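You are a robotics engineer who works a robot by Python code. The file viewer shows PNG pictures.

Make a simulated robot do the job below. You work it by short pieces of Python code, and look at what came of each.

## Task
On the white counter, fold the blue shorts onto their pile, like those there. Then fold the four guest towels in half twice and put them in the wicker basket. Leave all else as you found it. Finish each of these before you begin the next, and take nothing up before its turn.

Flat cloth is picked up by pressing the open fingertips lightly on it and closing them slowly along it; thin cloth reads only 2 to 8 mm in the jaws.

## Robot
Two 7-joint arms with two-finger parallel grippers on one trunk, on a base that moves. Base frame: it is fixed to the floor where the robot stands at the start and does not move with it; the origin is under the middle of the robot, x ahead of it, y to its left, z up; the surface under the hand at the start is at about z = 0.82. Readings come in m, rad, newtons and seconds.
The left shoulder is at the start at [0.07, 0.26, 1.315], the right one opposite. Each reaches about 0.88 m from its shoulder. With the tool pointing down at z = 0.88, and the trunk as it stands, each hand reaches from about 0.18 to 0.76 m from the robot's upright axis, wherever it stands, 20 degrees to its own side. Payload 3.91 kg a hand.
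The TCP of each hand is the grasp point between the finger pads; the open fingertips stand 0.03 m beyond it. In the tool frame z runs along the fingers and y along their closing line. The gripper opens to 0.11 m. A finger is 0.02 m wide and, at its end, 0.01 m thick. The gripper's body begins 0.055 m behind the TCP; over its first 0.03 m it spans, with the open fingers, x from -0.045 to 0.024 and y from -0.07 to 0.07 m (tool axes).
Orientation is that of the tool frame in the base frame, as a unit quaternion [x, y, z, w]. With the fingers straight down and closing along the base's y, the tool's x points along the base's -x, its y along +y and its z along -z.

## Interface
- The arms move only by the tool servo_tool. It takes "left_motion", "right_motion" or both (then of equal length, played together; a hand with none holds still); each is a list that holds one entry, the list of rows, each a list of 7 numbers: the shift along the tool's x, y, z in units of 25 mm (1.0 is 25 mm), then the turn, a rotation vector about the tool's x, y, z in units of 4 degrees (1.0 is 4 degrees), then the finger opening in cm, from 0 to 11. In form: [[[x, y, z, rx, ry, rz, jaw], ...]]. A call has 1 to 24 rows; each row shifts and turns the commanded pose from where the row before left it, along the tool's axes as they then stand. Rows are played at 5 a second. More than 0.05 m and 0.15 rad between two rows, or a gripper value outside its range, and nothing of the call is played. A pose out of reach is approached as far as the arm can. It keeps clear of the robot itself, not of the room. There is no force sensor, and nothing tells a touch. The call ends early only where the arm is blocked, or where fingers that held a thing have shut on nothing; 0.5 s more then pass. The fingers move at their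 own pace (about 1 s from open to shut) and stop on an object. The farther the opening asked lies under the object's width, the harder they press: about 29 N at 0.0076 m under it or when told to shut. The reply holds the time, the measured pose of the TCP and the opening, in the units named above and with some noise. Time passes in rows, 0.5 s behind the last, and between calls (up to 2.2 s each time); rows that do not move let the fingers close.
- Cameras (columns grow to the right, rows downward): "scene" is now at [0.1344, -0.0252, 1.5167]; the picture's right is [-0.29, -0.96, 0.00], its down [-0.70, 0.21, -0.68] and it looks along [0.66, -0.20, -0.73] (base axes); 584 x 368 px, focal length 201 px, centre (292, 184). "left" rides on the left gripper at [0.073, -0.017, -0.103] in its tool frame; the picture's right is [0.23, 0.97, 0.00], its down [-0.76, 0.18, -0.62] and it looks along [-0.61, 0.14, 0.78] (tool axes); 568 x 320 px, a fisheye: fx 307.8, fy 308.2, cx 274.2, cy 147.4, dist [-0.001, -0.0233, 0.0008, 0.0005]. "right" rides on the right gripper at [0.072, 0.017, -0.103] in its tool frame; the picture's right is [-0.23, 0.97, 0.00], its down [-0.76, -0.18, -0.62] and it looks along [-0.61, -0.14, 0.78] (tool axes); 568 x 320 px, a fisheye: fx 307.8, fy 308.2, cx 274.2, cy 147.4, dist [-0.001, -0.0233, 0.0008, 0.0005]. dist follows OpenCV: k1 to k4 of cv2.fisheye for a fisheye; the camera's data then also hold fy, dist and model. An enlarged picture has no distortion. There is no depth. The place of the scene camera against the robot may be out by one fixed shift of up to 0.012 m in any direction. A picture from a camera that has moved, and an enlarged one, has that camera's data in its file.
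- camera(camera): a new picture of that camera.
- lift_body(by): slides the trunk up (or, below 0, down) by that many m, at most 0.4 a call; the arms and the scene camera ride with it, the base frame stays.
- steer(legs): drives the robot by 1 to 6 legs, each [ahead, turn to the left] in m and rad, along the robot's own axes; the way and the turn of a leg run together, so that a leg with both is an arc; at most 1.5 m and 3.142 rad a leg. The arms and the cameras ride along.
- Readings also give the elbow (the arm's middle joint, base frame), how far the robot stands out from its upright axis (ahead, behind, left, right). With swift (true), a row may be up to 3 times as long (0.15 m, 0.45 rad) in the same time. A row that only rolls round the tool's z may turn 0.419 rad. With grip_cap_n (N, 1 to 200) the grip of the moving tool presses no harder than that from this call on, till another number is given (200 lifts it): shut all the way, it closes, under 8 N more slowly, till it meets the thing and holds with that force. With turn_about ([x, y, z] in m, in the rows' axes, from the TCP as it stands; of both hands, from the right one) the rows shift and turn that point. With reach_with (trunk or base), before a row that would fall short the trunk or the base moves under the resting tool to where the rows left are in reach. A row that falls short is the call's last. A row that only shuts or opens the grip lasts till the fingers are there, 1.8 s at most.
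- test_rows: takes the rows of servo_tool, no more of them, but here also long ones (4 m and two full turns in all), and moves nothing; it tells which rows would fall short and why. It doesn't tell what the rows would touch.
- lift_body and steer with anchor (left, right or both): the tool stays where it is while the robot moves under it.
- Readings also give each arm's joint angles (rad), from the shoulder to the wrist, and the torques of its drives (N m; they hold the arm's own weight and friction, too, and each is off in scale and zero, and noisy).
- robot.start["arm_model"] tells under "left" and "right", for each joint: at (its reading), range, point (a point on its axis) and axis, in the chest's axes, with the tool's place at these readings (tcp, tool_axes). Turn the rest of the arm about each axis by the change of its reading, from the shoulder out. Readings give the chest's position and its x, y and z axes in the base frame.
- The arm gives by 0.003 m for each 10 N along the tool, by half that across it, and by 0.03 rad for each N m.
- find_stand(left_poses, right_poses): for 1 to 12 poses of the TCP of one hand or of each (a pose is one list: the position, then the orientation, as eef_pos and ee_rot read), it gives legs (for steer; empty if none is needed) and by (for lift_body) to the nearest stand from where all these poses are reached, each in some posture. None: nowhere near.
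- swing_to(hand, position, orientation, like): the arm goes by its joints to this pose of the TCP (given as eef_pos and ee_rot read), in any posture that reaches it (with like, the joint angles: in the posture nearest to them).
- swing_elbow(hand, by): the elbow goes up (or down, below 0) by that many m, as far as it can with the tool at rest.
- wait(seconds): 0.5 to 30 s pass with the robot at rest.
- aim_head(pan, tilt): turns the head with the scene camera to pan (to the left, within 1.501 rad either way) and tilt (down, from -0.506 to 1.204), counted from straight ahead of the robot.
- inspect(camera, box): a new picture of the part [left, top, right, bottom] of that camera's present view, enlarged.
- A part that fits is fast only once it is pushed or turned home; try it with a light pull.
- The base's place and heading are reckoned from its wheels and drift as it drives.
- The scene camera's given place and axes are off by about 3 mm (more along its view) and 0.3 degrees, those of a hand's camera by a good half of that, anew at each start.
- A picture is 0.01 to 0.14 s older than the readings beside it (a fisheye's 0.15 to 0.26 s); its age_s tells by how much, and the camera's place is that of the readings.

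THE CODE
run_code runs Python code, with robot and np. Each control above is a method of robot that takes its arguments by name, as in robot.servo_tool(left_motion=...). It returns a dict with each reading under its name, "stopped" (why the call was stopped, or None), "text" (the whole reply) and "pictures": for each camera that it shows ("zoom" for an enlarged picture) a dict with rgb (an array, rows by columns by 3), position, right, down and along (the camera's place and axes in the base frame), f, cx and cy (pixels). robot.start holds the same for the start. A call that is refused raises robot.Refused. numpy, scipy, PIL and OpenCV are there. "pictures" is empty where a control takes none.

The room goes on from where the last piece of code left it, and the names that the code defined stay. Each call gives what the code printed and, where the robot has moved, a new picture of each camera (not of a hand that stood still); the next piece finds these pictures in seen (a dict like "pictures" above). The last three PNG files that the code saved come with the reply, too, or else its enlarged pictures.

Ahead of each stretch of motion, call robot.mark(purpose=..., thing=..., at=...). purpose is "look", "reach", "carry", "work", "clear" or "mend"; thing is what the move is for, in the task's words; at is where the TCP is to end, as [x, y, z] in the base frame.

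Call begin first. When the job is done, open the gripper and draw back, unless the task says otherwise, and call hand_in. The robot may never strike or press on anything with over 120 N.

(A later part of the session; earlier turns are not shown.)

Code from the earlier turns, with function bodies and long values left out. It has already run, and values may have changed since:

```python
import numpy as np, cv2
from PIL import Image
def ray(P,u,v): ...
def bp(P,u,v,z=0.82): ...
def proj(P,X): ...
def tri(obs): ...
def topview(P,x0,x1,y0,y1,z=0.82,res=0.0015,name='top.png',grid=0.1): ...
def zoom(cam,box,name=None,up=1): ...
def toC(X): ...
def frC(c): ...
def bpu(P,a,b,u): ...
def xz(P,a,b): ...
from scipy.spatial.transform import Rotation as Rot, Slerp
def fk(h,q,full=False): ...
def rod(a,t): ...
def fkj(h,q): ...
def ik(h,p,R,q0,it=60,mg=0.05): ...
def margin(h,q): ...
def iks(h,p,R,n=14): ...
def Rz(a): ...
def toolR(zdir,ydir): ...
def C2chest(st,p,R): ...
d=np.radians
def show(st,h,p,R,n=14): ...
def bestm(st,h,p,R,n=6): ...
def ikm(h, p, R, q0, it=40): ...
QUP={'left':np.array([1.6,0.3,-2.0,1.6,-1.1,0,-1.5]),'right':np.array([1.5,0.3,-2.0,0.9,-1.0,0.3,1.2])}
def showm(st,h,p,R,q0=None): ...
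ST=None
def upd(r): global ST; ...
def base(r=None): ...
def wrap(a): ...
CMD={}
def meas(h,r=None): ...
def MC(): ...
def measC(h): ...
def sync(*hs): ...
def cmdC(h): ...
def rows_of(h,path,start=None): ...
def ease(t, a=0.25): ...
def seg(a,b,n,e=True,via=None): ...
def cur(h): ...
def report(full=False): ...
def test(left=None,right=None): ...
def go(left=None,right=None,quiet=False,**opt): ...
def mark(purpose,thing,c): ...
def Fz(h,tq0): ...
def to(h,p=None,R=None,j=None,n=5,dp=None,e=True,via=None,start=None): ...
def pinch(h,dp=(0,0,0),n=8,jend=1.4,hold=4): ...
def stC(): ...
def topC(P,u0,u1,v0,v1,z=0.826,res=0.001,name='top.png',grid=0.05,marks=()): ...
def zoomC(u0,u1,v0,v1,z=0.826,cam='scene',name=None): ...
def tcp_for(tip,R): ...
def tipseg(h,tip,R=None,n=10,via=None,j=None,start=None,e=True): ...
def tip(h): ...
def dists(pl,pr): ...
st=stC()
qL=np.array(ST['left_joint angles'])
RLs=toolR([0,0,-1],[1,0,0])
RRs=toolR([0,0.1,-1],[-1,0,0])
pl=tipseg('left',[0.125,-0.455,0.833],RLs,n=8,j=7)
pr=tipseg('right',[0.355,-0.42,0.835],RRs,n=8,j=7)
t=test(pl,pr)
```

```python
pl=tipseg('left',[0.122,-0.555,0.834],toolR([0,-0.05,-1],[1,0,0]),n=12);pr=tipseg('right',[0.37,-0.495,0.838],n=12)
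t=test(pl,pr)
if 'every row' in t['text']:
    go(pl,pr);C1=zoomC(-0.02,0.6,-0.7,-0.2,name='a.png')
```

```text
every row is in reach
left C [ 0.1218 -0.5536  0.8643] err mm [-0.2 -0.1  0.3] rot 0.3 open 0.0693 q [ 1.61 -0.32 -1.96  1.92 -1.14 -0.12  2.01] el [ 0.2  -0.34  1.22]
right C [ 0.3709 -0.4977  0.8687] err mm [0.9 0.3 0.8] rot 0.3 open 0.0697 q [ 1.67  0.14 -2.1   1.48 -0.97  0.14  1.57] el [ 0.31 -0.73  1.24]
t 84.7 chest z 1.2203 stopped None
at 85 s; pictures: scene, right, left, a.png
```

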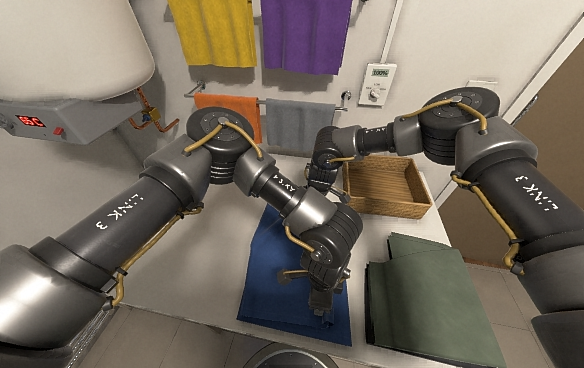

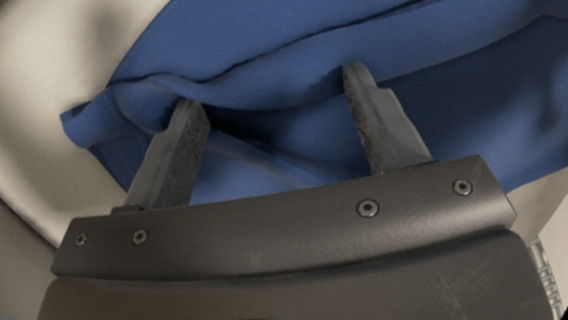

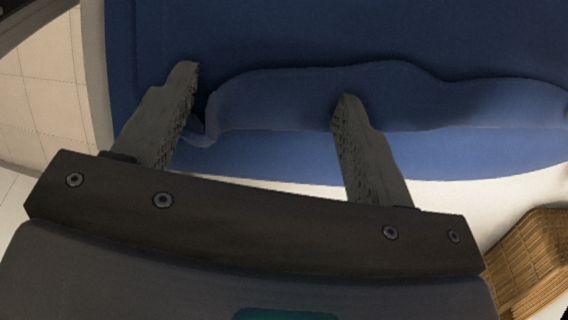

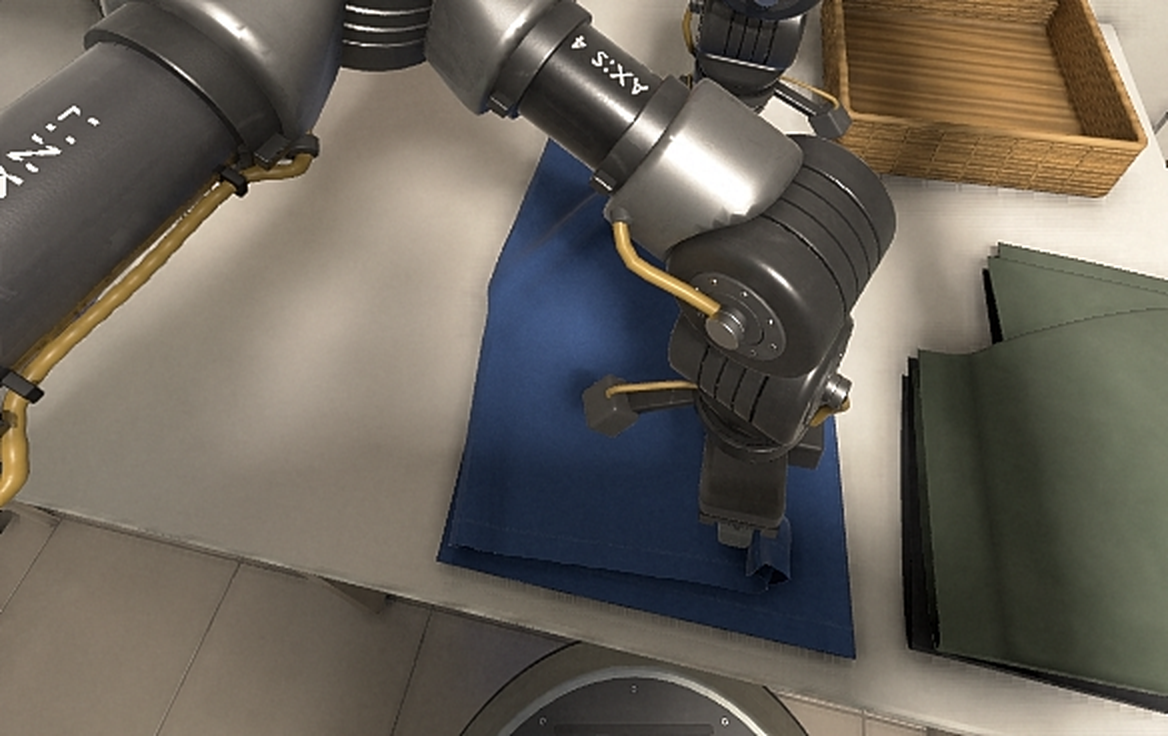

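```python
C2=zoom('left',[130,0,568,220],'a.png',2);C3=zoom('right',[30,0,480,220],'b.png',2)
i1=topC(C2,-0.02,0.55,-0.7,-0.28,z=0.836,name=None);i2=topC(C3,-0.02,0.55,-0.7,-0.28,z=0.836,name=None);i3=topC(C1,-0.02,0.55,-0.7,-0.28,z=0.836,name=None)
Image.fromarray(np.hstack([i1,i2,i3])).save('c.png')
```

```text
at 85 s; pictures: a.png, b.png, c.png
```

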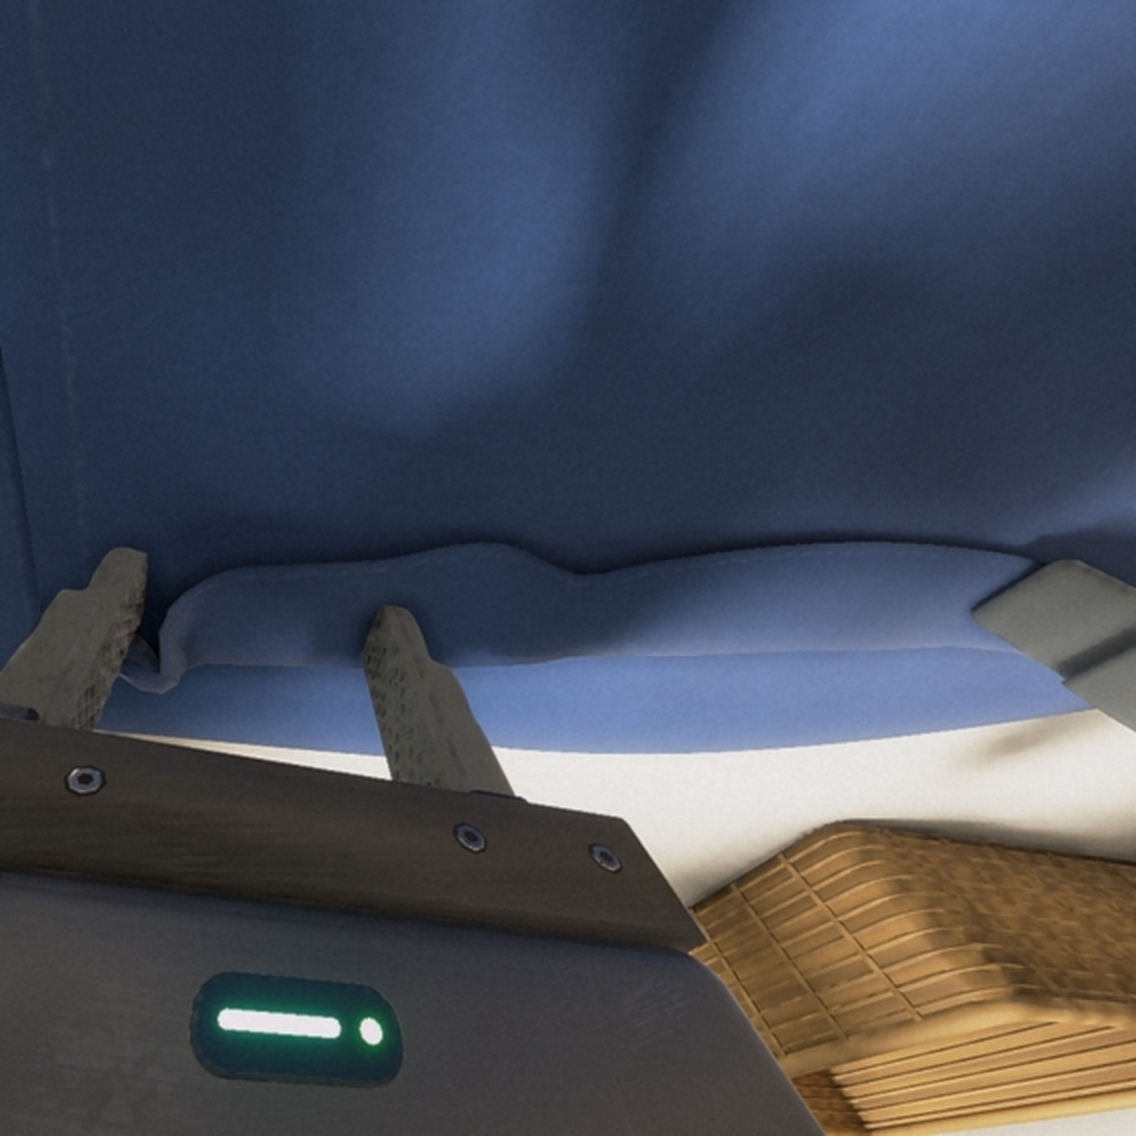

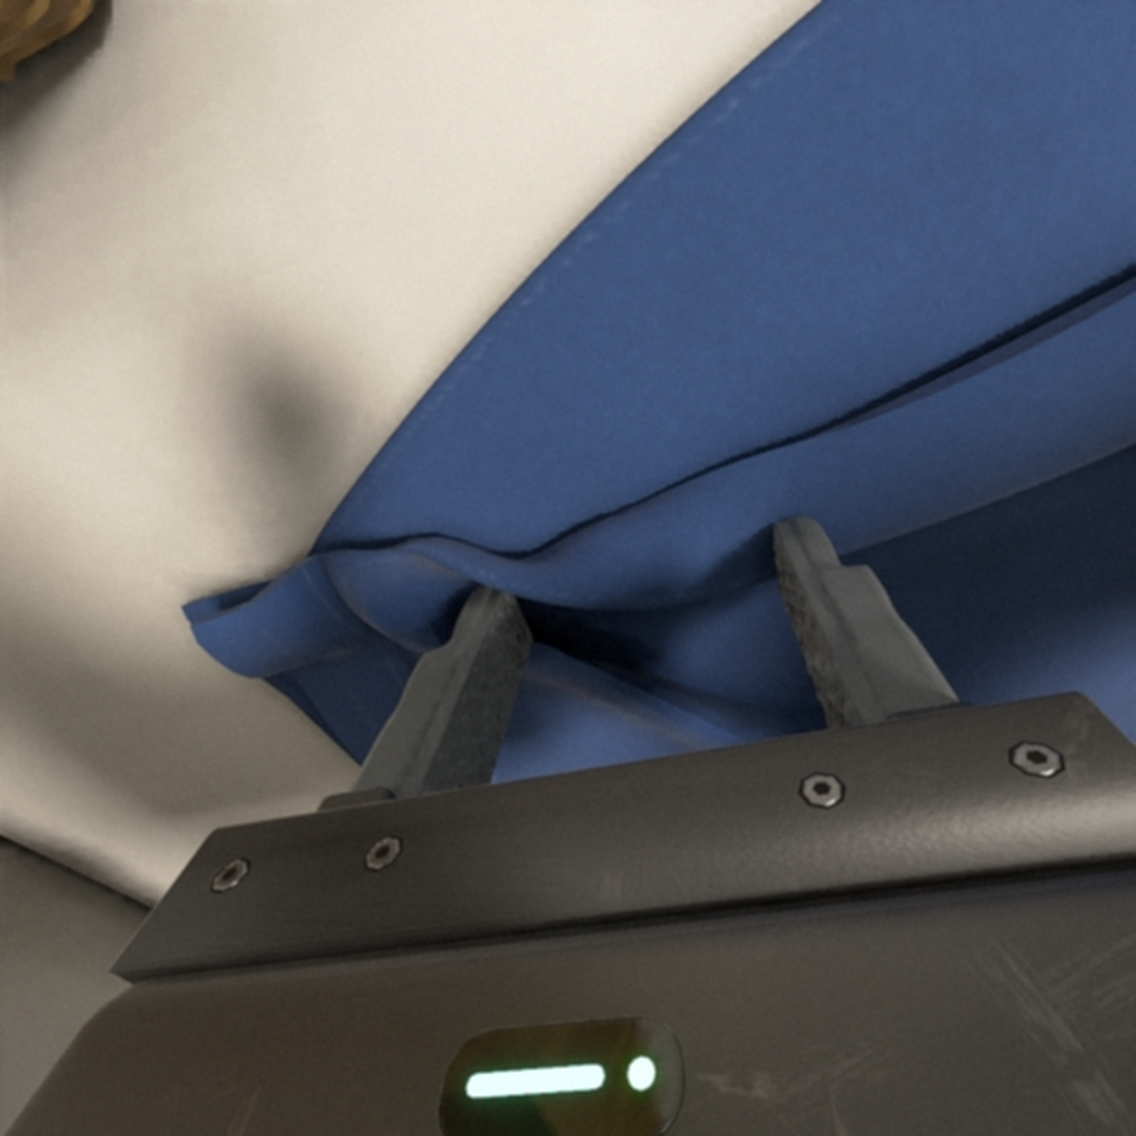

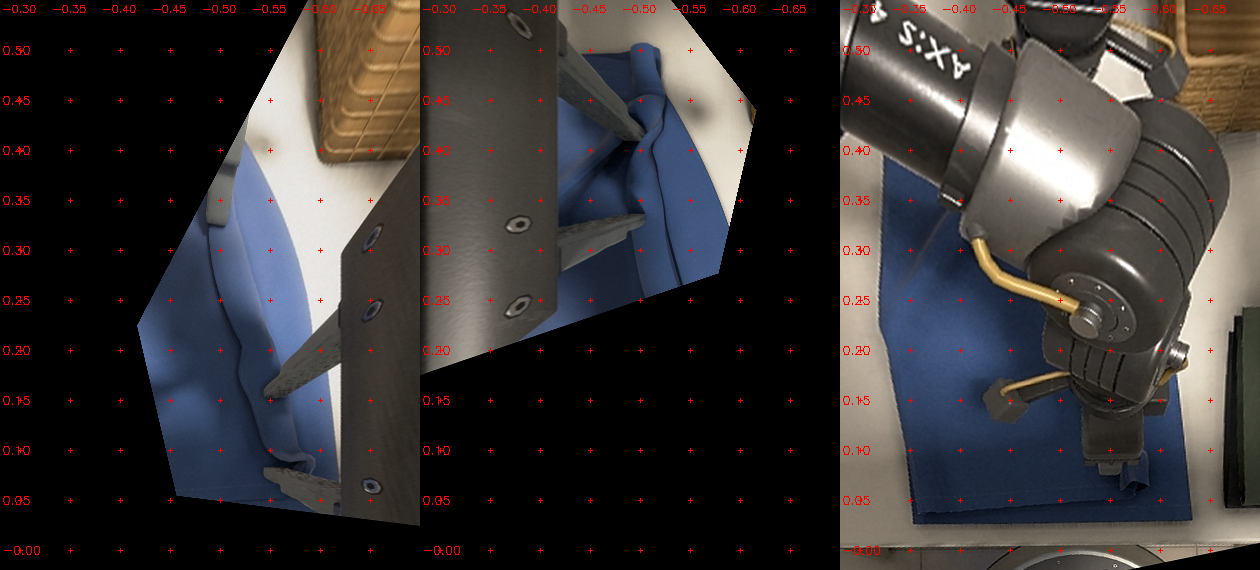

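```python
pl=tipseg('left',[0.118,-0.632,0.86],toolR([0,-0.35,-1],[1,0,0]),n=12,via=[0.12,-0.625,0.833]);pr=tipseg('right',[0.375,-0.55,0.87],n=12,via=[0.373,-0.545,0.838])
t=test(pl,pr)
if 'every row' in t['text']:
    go(pl,pr);C1=zoomC(-0.02,0.6,-0.7,-0.2,name='a.png');C2=zoom('left',[130,0,568,220],'b.png',2);C3=zoom('right',[30,0,480,220],'c.png',2)
```

```text
every row is in reach
left C [ 0.1187 -0.6227  0.8887] err mm [ 0.7 -0.6  0.4] rot 0.2 open 0.0693 q [ 1.54 -0.28 -1.86  1.92 -1.   -0.24  1.93] el [ 0.2  -0.33  1.2 ]
right C [ 0.3761 -0.5535  0.9007] err mm [ 1.1 -0.5  0.8] rot 0.3 open 0.0697 q [ 1.74  0.28 -2.1   1.62 -0.99  0.14  1.55] el [ 0.31 -0.78  1.27]
t 87.4 chest z 1.2219 stopped None
at 87 s; pictures: scene, right, left, a.png, b.png, c.png
```

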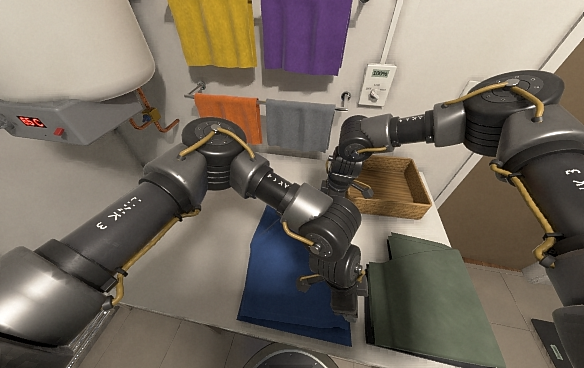

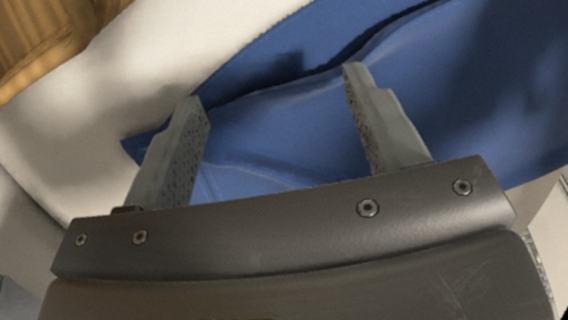

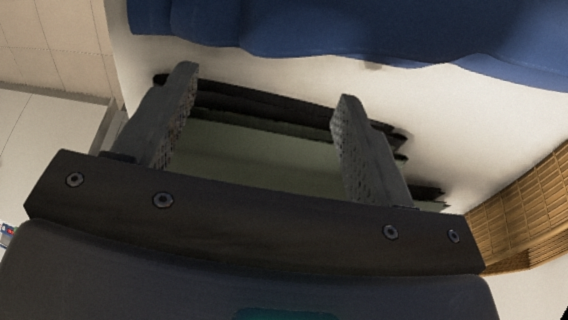

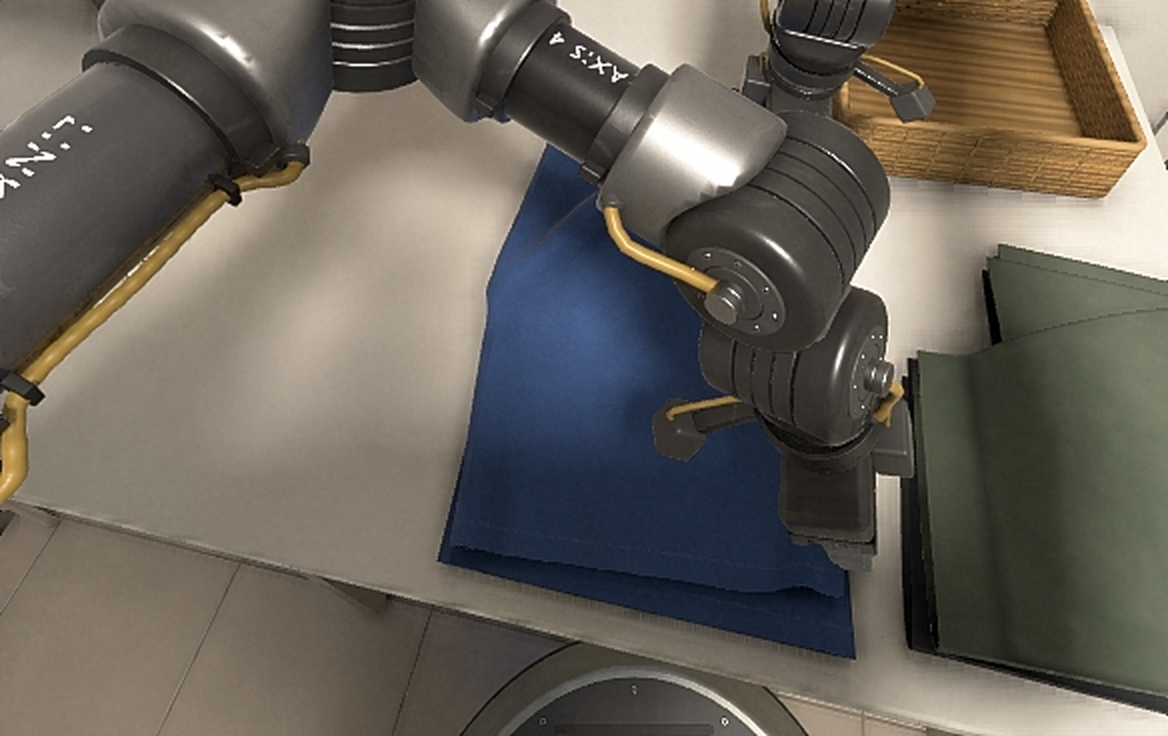

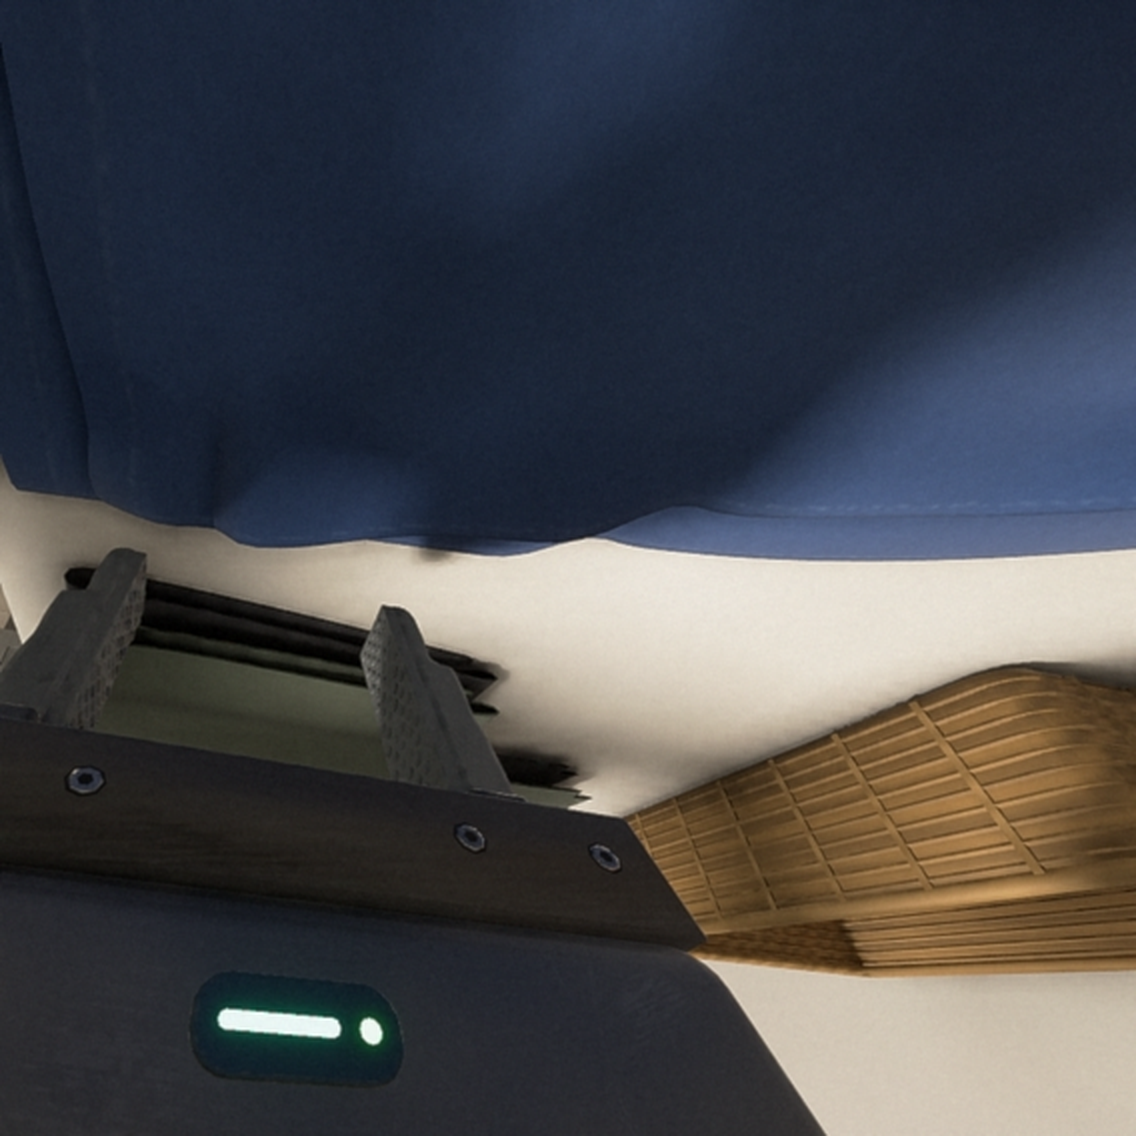

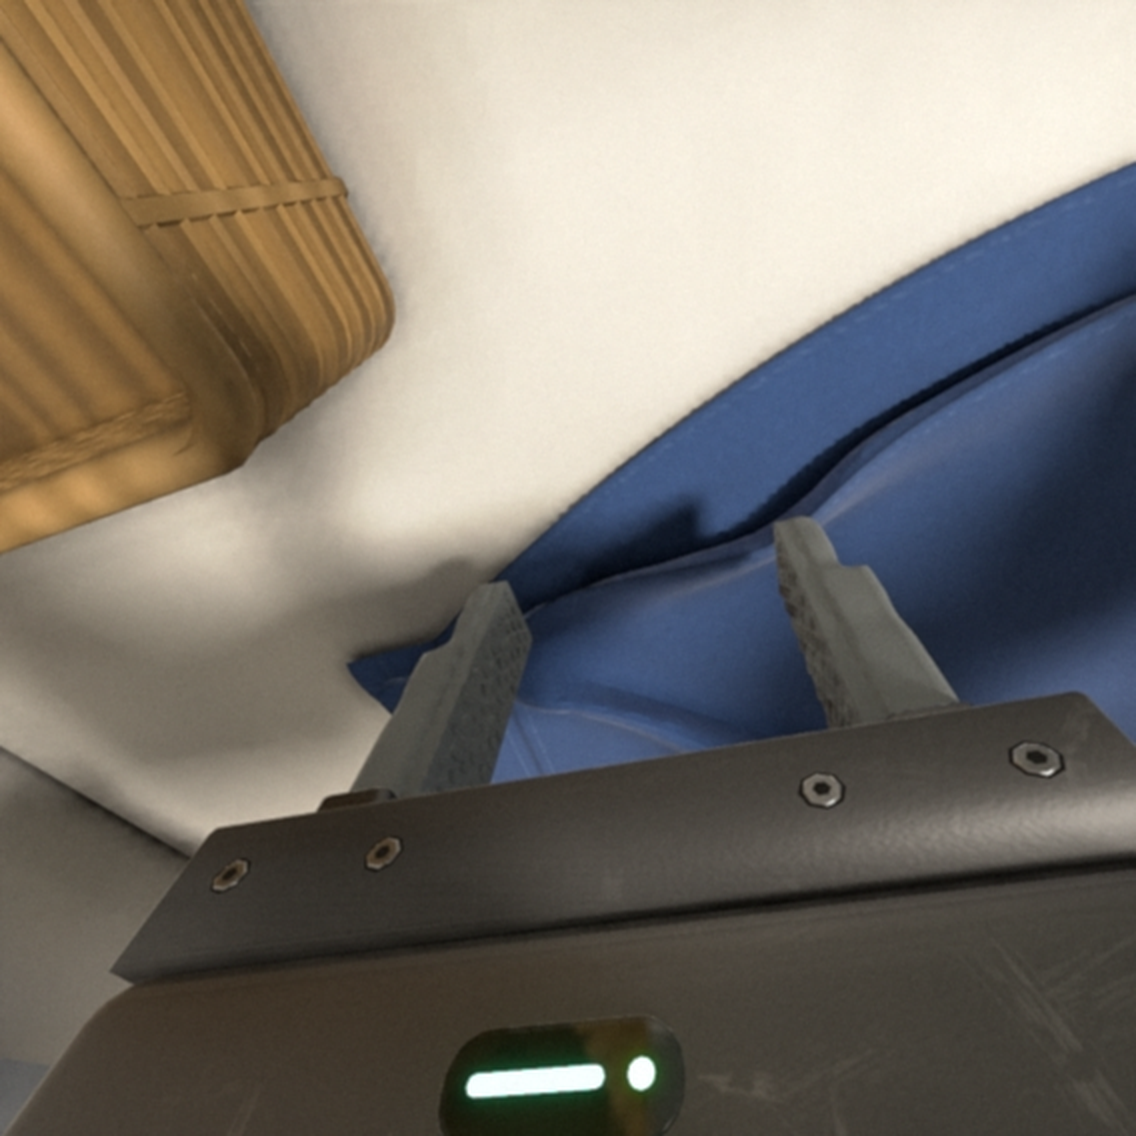

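```python
RLp=toolR([0,0,-1],[-1,0,0]);RRp=toolR([0,0.2,-1],[-1,0,0])
Rmid=toolR([0,-0.1,-1],[0,-1,0])
print(Rmid[:,0])
def chain(h,keys,n,start=None):
    # smooth path through tip positions / orientations
    from scipy.interpolate import PchipInterpolator
    a=start or cur(h);P=[a[0]+0.03*a[1][:,2]]+[np.array(k[0],float) for k in keys];Rs=[a[1]]+[k[1] for k in keys];J=[a[2]]+[k[2] for k in keys]
    w=[max(np.linalg.norm(P[i+1]-P[i]),Rot.from_matrix(Rs[i].T@Rs[i+1]).magnitude()/3,1e-3) if len(keys[i])<4 else keys[i][3] for i in range(len(keys))]
    t=np.r_[0,np.cumsum(w)];t/=t[-1]
    s=ease(np.arange(1,n+1)/n,0.15).clip(0,1)
    pp=PchipInterpolator(t,np.array(P))(s);RR=Slerp(t,Rot.from_matrix(np.array(Rs)))(s).as_matrix();jj=np.interp(s,t,J)
    return [(p-0.03*R[:,2],R,float(j)) for p,R,j in zip(pp,RR,jj)]
# left hand turns by -180 deg on the way (q7 falls)
R90=Rz(d(-90))@toolR([0,0,-1],[1,0,0])
pl=chain('left',[([0.15,-0.42,0.93],R90,6),([0.27,-0.31,0.93],RLp,6)],27)
pr=chain('right',[([0.36,-0.60,0.94],RRp,6),([0.27,-0.62,0.93],RRp,6)],27)
print(np.round(dists(pl,pr),2))
t=test(pl[:24],pr[:24])
```

```text
[1. 0. 0.]
[0.27 0.27 0.26 0.26 0.25 0.25 0.25 0.25 0.26 0.26 0.26 0.27 0.27 0.28 0.28 0.28 0.29 0.29 0.29 0.29 0.29 0.3  0.3  0.3  0.31 0.31 0.31]
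every row is in reach
at 87 s; pictures: scene
```

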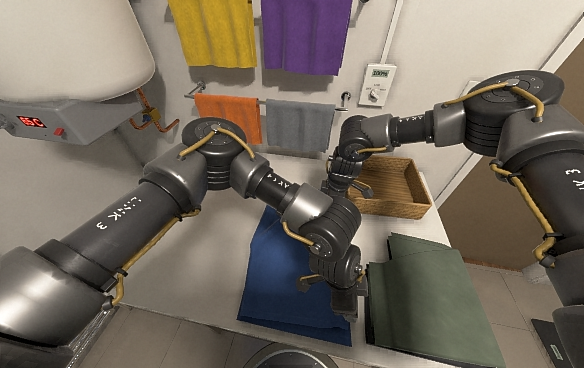

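```python
def showb(st,h,tp,R):
    best=None
    for q7 in (-2,0,2):
        q0=QUP[h].copy();q0[6]=q7
        q,e,pts=ikm(h,*C2chest(st,tcp_for(tp,R),R),q0,it=12)
        if e<1e-3 and (best is None or margin(h,q)>best[0]): best=(margin(h,q),q)
    return 'X' if best is None else 'm%.2f q7 %.1f'%(best[0],best[1][6])
for psi in [-25,-15,-5]:
  for zc in [1.22,1.35]:
    s=(-0.2,-0.75,d(psi),zc);print('psi',psi,'zc',zc)
    for nm,v,z,tl,tr in [('start',-0.68,1.10,0.5,0.6),('mid',-0.82,0.99,0.2,0.6),('end',-0.925,0.865,0,0.5),('end',-0.925,0.865,-0.3,0.5)]:
        print('   ',nm,'L',showb(s,'left',[0.065,v,z],toolR([-0.15,tl,-1],[0,-1,0])),'| R',showb(s,'right',[0.305,v,z],toolR([0.1,tr,-1],[0,-1,0])))
```

```text
psi -25 zc 1.22
    start L X | R m0.07 q7 -0.1
    mid L m0.21 q7 1.2 | R m0.38 q7 -0.4
    end L m0.25 q7 1.0 | R m0.52 q7 -0.7
    end L m0.32 q7 1.0 | R m0.52 q7 -0.7
psi -25 zc 1.35
    start L X | R m0.06 q7 -0.4
    mid L m0.30 q7 1.1 | R m0.36 q7 -0.6
    end L m0.25 q7 0.7 | R m0.45 q7 -1.0
    end L m0.48 q7 0.6 | R m0.45 q7 -1.0
psi -15 zc 1.22
    start L m0.11 q7 1.0 | R m0.30 q7 -0.1
    mid L m0.23 q7 1.0 | R m0.62 q7 -0.3
    end L m0.11 q7 0.8 | R m0.62 q7 -0.6
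    end L m0.28 q7 0.8 | R m0.62 q7 -0.6
psi -15 zc 1.35
    start L m0.09 q7 1.1 | R m0.29 q7 -0.2
    mid L m0.17 q7 0.9 | R m0.60 q7 -0.5
    end L m0.12 q7 0.5 | R m0.65 q7 -0.9
    end L m0.34 q7 0.4 | R m0.65 q7 -0.9
psi -5 zc 1.22
    start L m0.25 q7 0.8 | R m0.51 q7 0.1
    mid L m0.10 q7 0.8 | R m0.62 q7 -0.2
    end L X | R m0.66 q7 -0.5
    end L m0.15 q7 0.6 | R m0.66 q7 -0.5
psi -5 zc 1.35
    start L m0.18 q7 0.9 | R m0.50 q7 -0.1
    mid L m0.05 q7 0.7 | R m0.71 q7 -0.4
    end L X | R m0.67 q7 -0.8
    end L m0.20 q7 0.2 | R m0.67 q7 -0.8
at 87 s; pictures: none, as the robot has not moved
```

```python
pl=chain('left',[([0.15,-0.42,0.93],R90,6),([0.27,-0.30,0.93],RLp,6)],28)
pr=chain('right',[([0.36,-0.60,0.94],RRp,6),([0.27,-0.63,0.93],RRp,6)],28)
mark('reach','blue shorts',[0.27,-0.335,0.86]);go(pl,pr)
C1=zoomC(-0.02,0.6,-0.7,-0.25,name='a.png');topC(C1,-0.05,0.6,-0.75,-0.2,z=0.83,name='b.png');
```

```text
left C [ 0.2696 -0.2998  0.9596] err mm [-0.4  0.2 -0.4] rot 0.5 open 0.0604 q [ 1.95  0.27 -2.15  1.88 -1.01  0.21 -1.78] el [ 0.16 -0.12  1.34]
right C [ 0.2709 -0.636   0.9607] err mm [ 0.9 -0.1  1.3] rot 0.2 open 0.0608 q [ 1.9   0.61 -2.05  2.24 -0.99 -0.01  1.78] el [ 0.28 -0.91  1.31]
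t 93.9 chest z 1.2189 stopped None
at 94 s; pictures: scene, right, left, a.png, b.png
```

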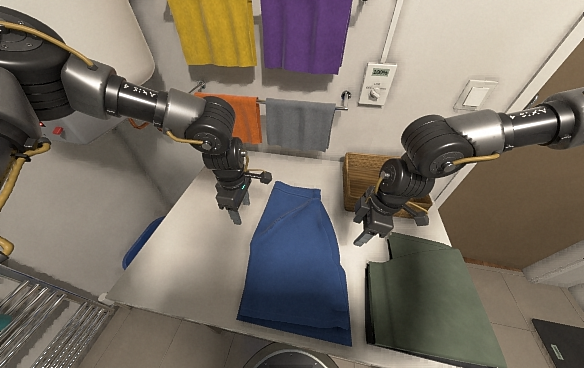

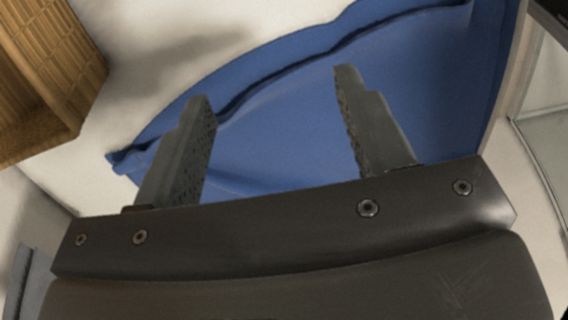

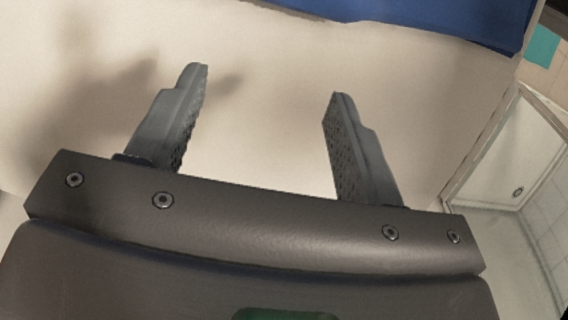

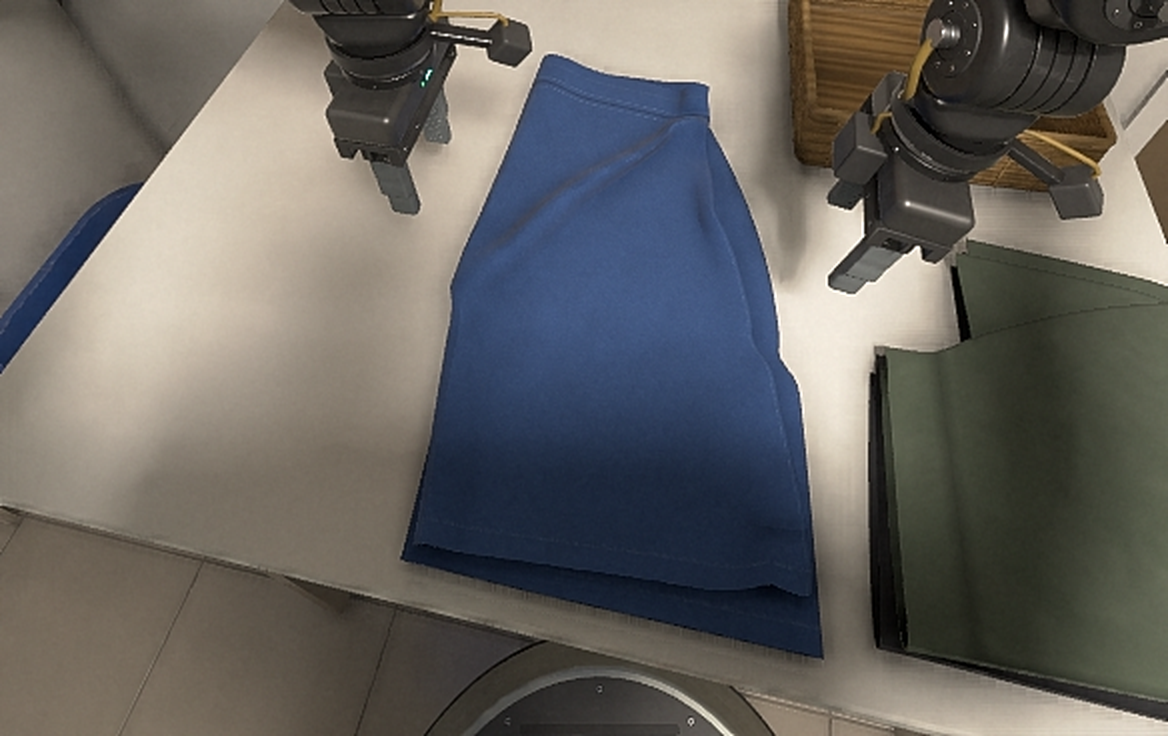

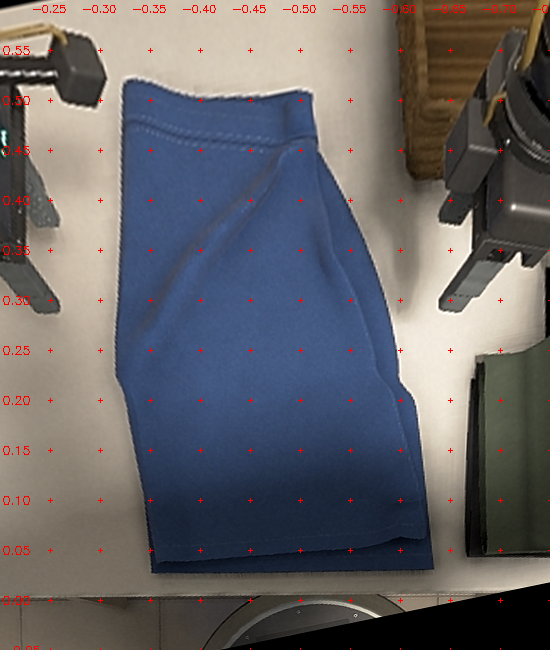

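```python
C3=zoom('right',[90,0,530,200],'a.png',2);C2=zoom('left',[150,0,540,120],'b.png',2)
i1=topC(C2,-0.02,0.55,-0.7,-0.25,z=0.83,name=None);i2=topC(C3,-0.02,0.55,-0.7,-0.25,z=0.828,name=None);i3=topC(C1,-0.02,0.55,-0.7,-0.25,z=0.83,name=None)
Image.fromarray(np.hstack([i1,i2,i3])).save('c.png')
```

```text
at 94 s; pictures: a.png, b.png, c.png
```

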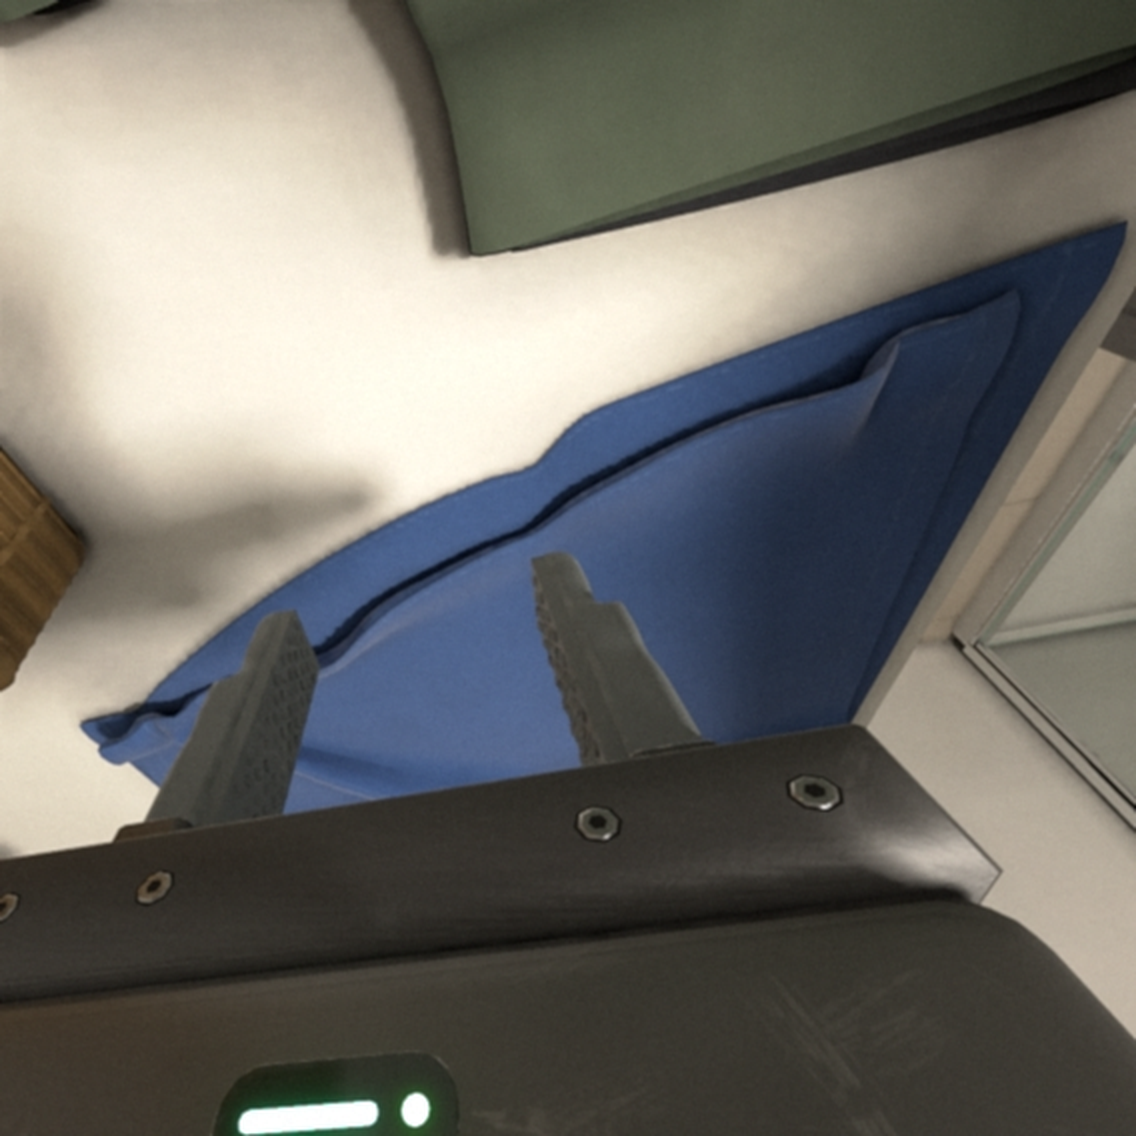

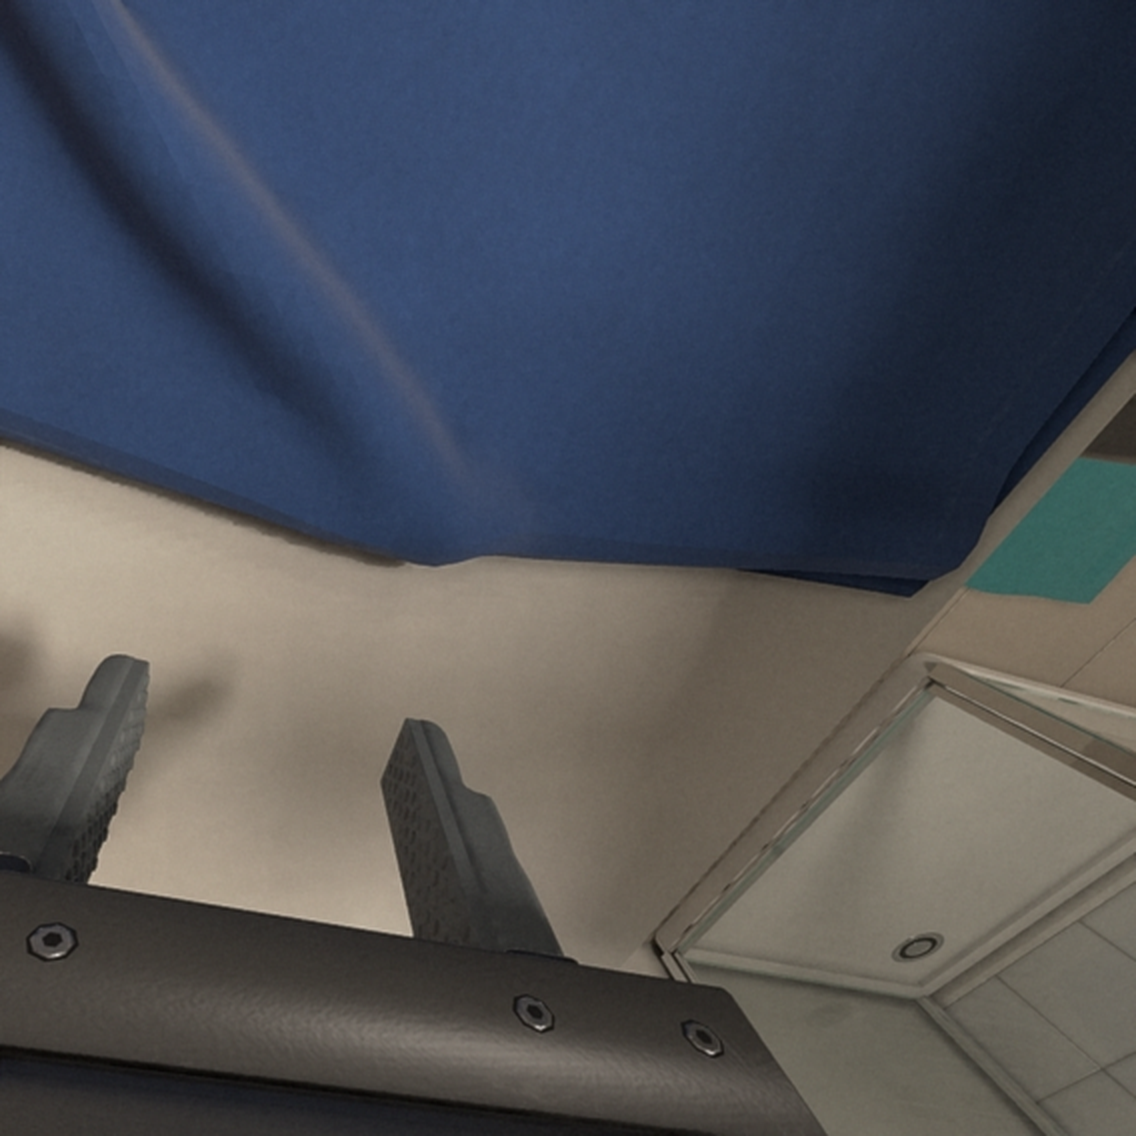

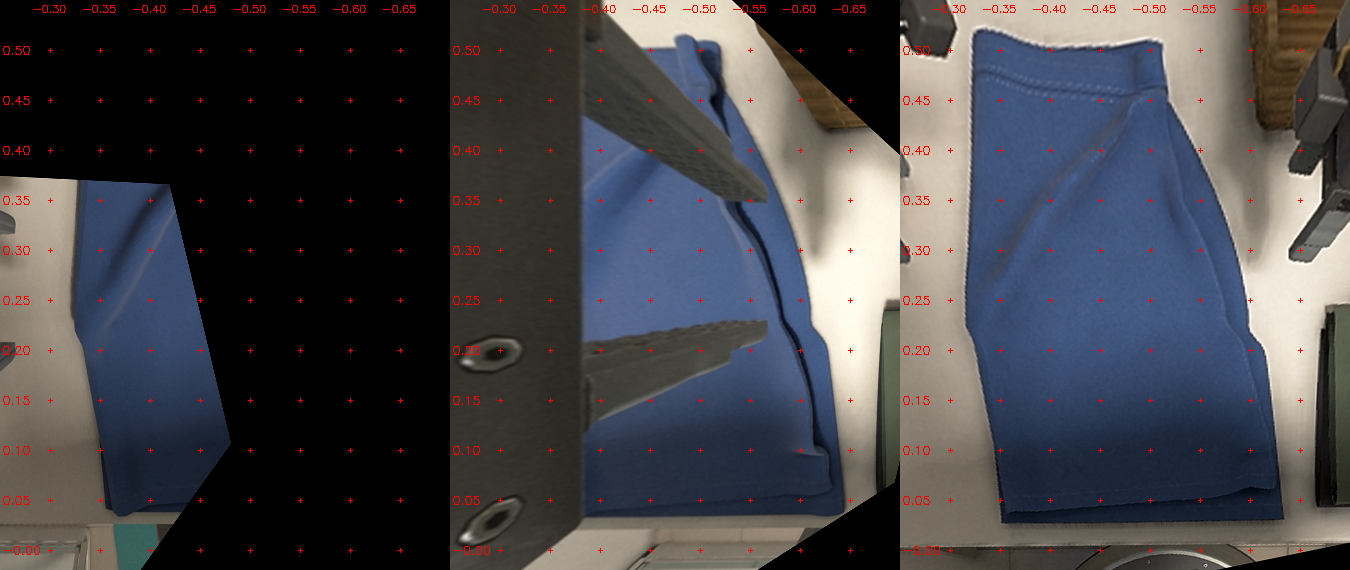

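```python
RRp=Rz(d(10))@toolR([0,0.2,-1],[-1,0,0])
print(RRp)
go(tipseg('left',[0.27,-0.341,0.838],n=8),tipseg('right',[0.271,-0.574,0.838],RRp,n=8))
TQ={h:np.array(ST[h+'_joint torques']) for h in CMD}
go(tipseg('left',[0.27,-0.341,0.8255],n=3),tipseg('right',[0.271,-0.574,0.824],n=3));print([Fz(h,TQ[h]) for h in CMD])
C3=zoom('right',[130,0,430,200],'a.png',2)
```

```text
[[ 0.1703 -0.9848 -0.0341]
 [-0.9657 -0.1736  0.1931]
 [-0.1961  0.     -0.9806]]
left C [ 0.2702 -0.3408  0.8681] err mm [0.2 0.2 0.1] rot 0.3 open 0.0604 q [ 1.76  0.14 -2.21  1.77 -0.94  0.07 -1.76] el [ 0.19 -0.16  1.27]
right C [ 0.2722 -0.58    0.8688] err mm [ 0.1 -0.2  1.4] rot 0.2 open 0.0608 q [ 1.68  0.43 -2.1   2.03 -0.9  -0.12  1.56] el [ 0.31 -0.84  1.24]
t 96.1 chest z 1.2181 stopped None
left C [ 0.2701 -0.341   0.8566] err mm [0.1 0.  1.1] rot 0.2 open 0.0604 q [ 1.73  0.14 -2.22  1.76 -0.93  0.05 -1.76] el [ 0.19 -0.17  1.26]
right C [ 0.2728 -0.5802  0.8549] err mm [ 0.8 -0.4  1.5] rot 0.2 open 0.0608 q [ 1.65  0.42 -2.1   2.01 -0.88 -0.14  1.53] el [ 0.31 -0.83  1.23]
t 96.9 chest z 1.2181 stopped None
[array([ 0.471 , -0.0022,  2.9438]), array([-1.1466, -1.5433,  2.8085])]
at 97 s; pictures: scene, right, left, a.png
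```

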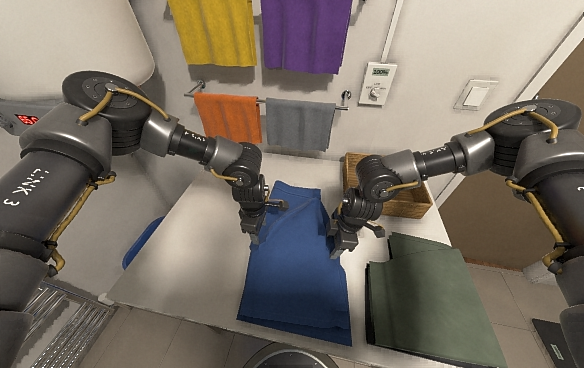

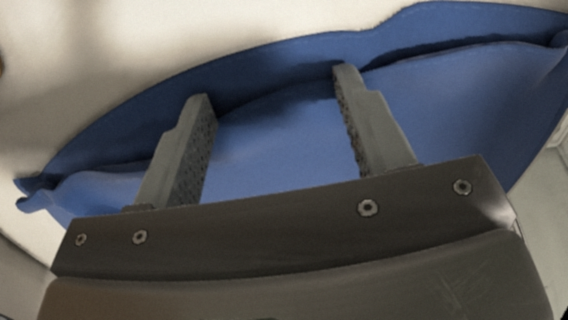

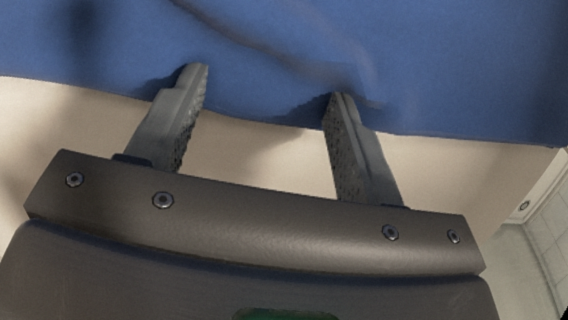

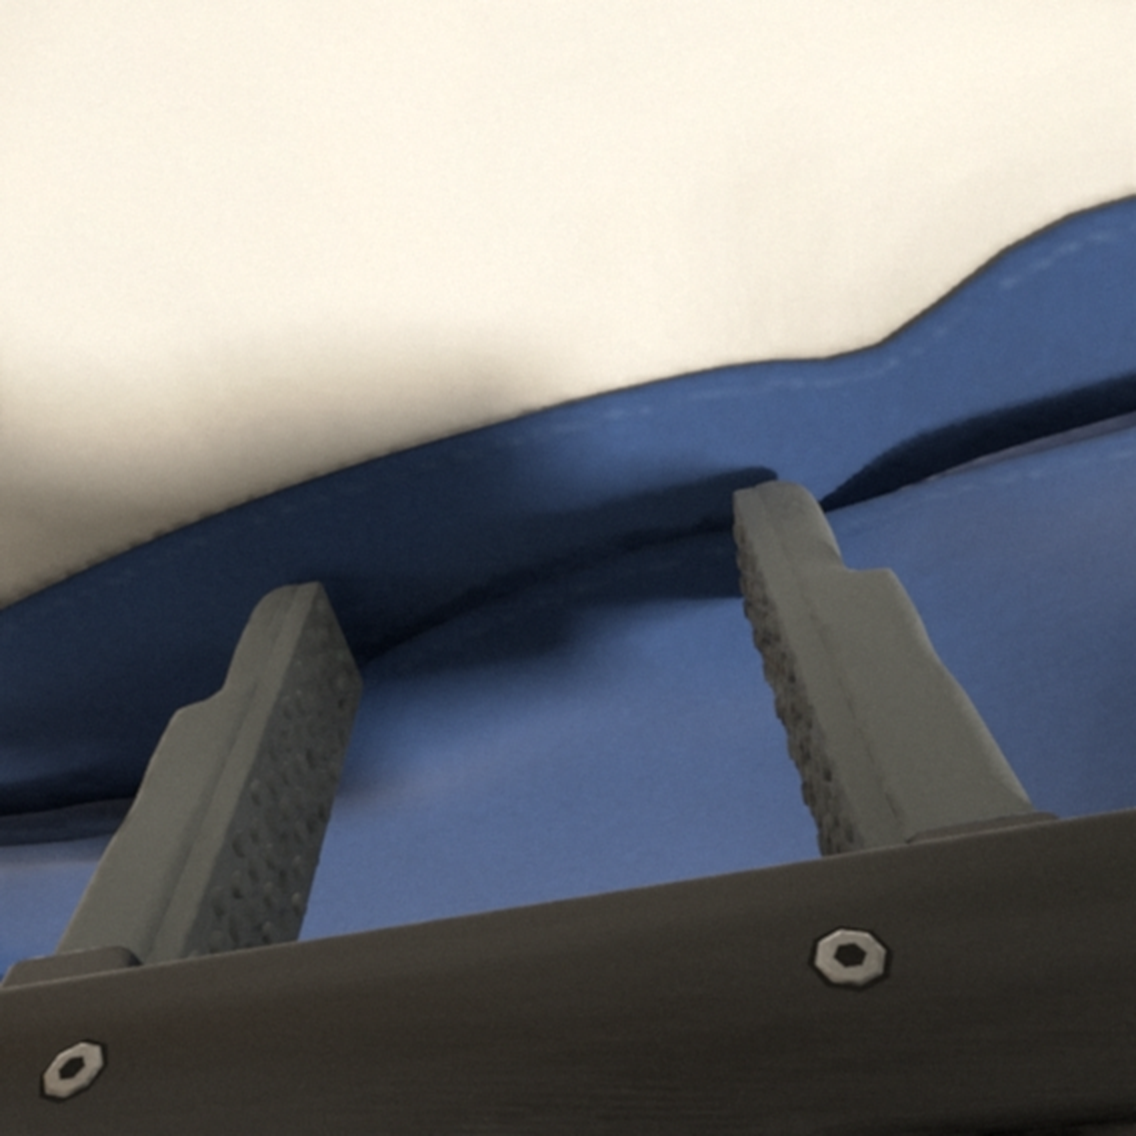

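```python
pl=to('left',dp=[0,0,-0.0012],n=1);pr=to('right',dp=[0,0,-0.0018],n=1)
def pinch2(st0,dp=(0,0,0),n=10,jend=1.4,hold=4):
    s=seg(st0,(st0[0]+np.array(dp),st0[1],jend),n,e=False)
    return s+[(s[-1][0],s[-1][1],0.0)]*hold
pl+=pinch2(pl[-1]);pr+=pinch2(pr[-1])
go(pl,pr);print([Fz(h,TQ[h]) for h in CMD])
C3=zoom('right',[130,0,430,200],'a.png',2);C2=zoom('left',[130,0,430,200],'b.png',2)
```

```text
left C [ 0.2696 -0.3412  0.8561] err mm [-0.4 -0.2  1.8] rot 0.3 open 0.0067 q [ 1.73  0.14 -2.22  1.75 -0.93  0.05 -1.76] el [ 0.19 -0.17  1.26]
right C [ 0.2719 -0.58    0.8554] err mm [-0.1 -0.2  3.8] rot 0.4 open 0.0072 q [ 1.64  0.42 -2.1   2.01 -0.89 -0.14  1.53] el [ 0.31 -0.83  1.23]
t 106.4 chest z 1.2181 stopped None
[array([-0.5986, -2.3527,  4.4636]), array([-0.776 ,  0.2556,  5.4123])]
at 106 s; pictures: scene, right, left, a.png, b.png
```

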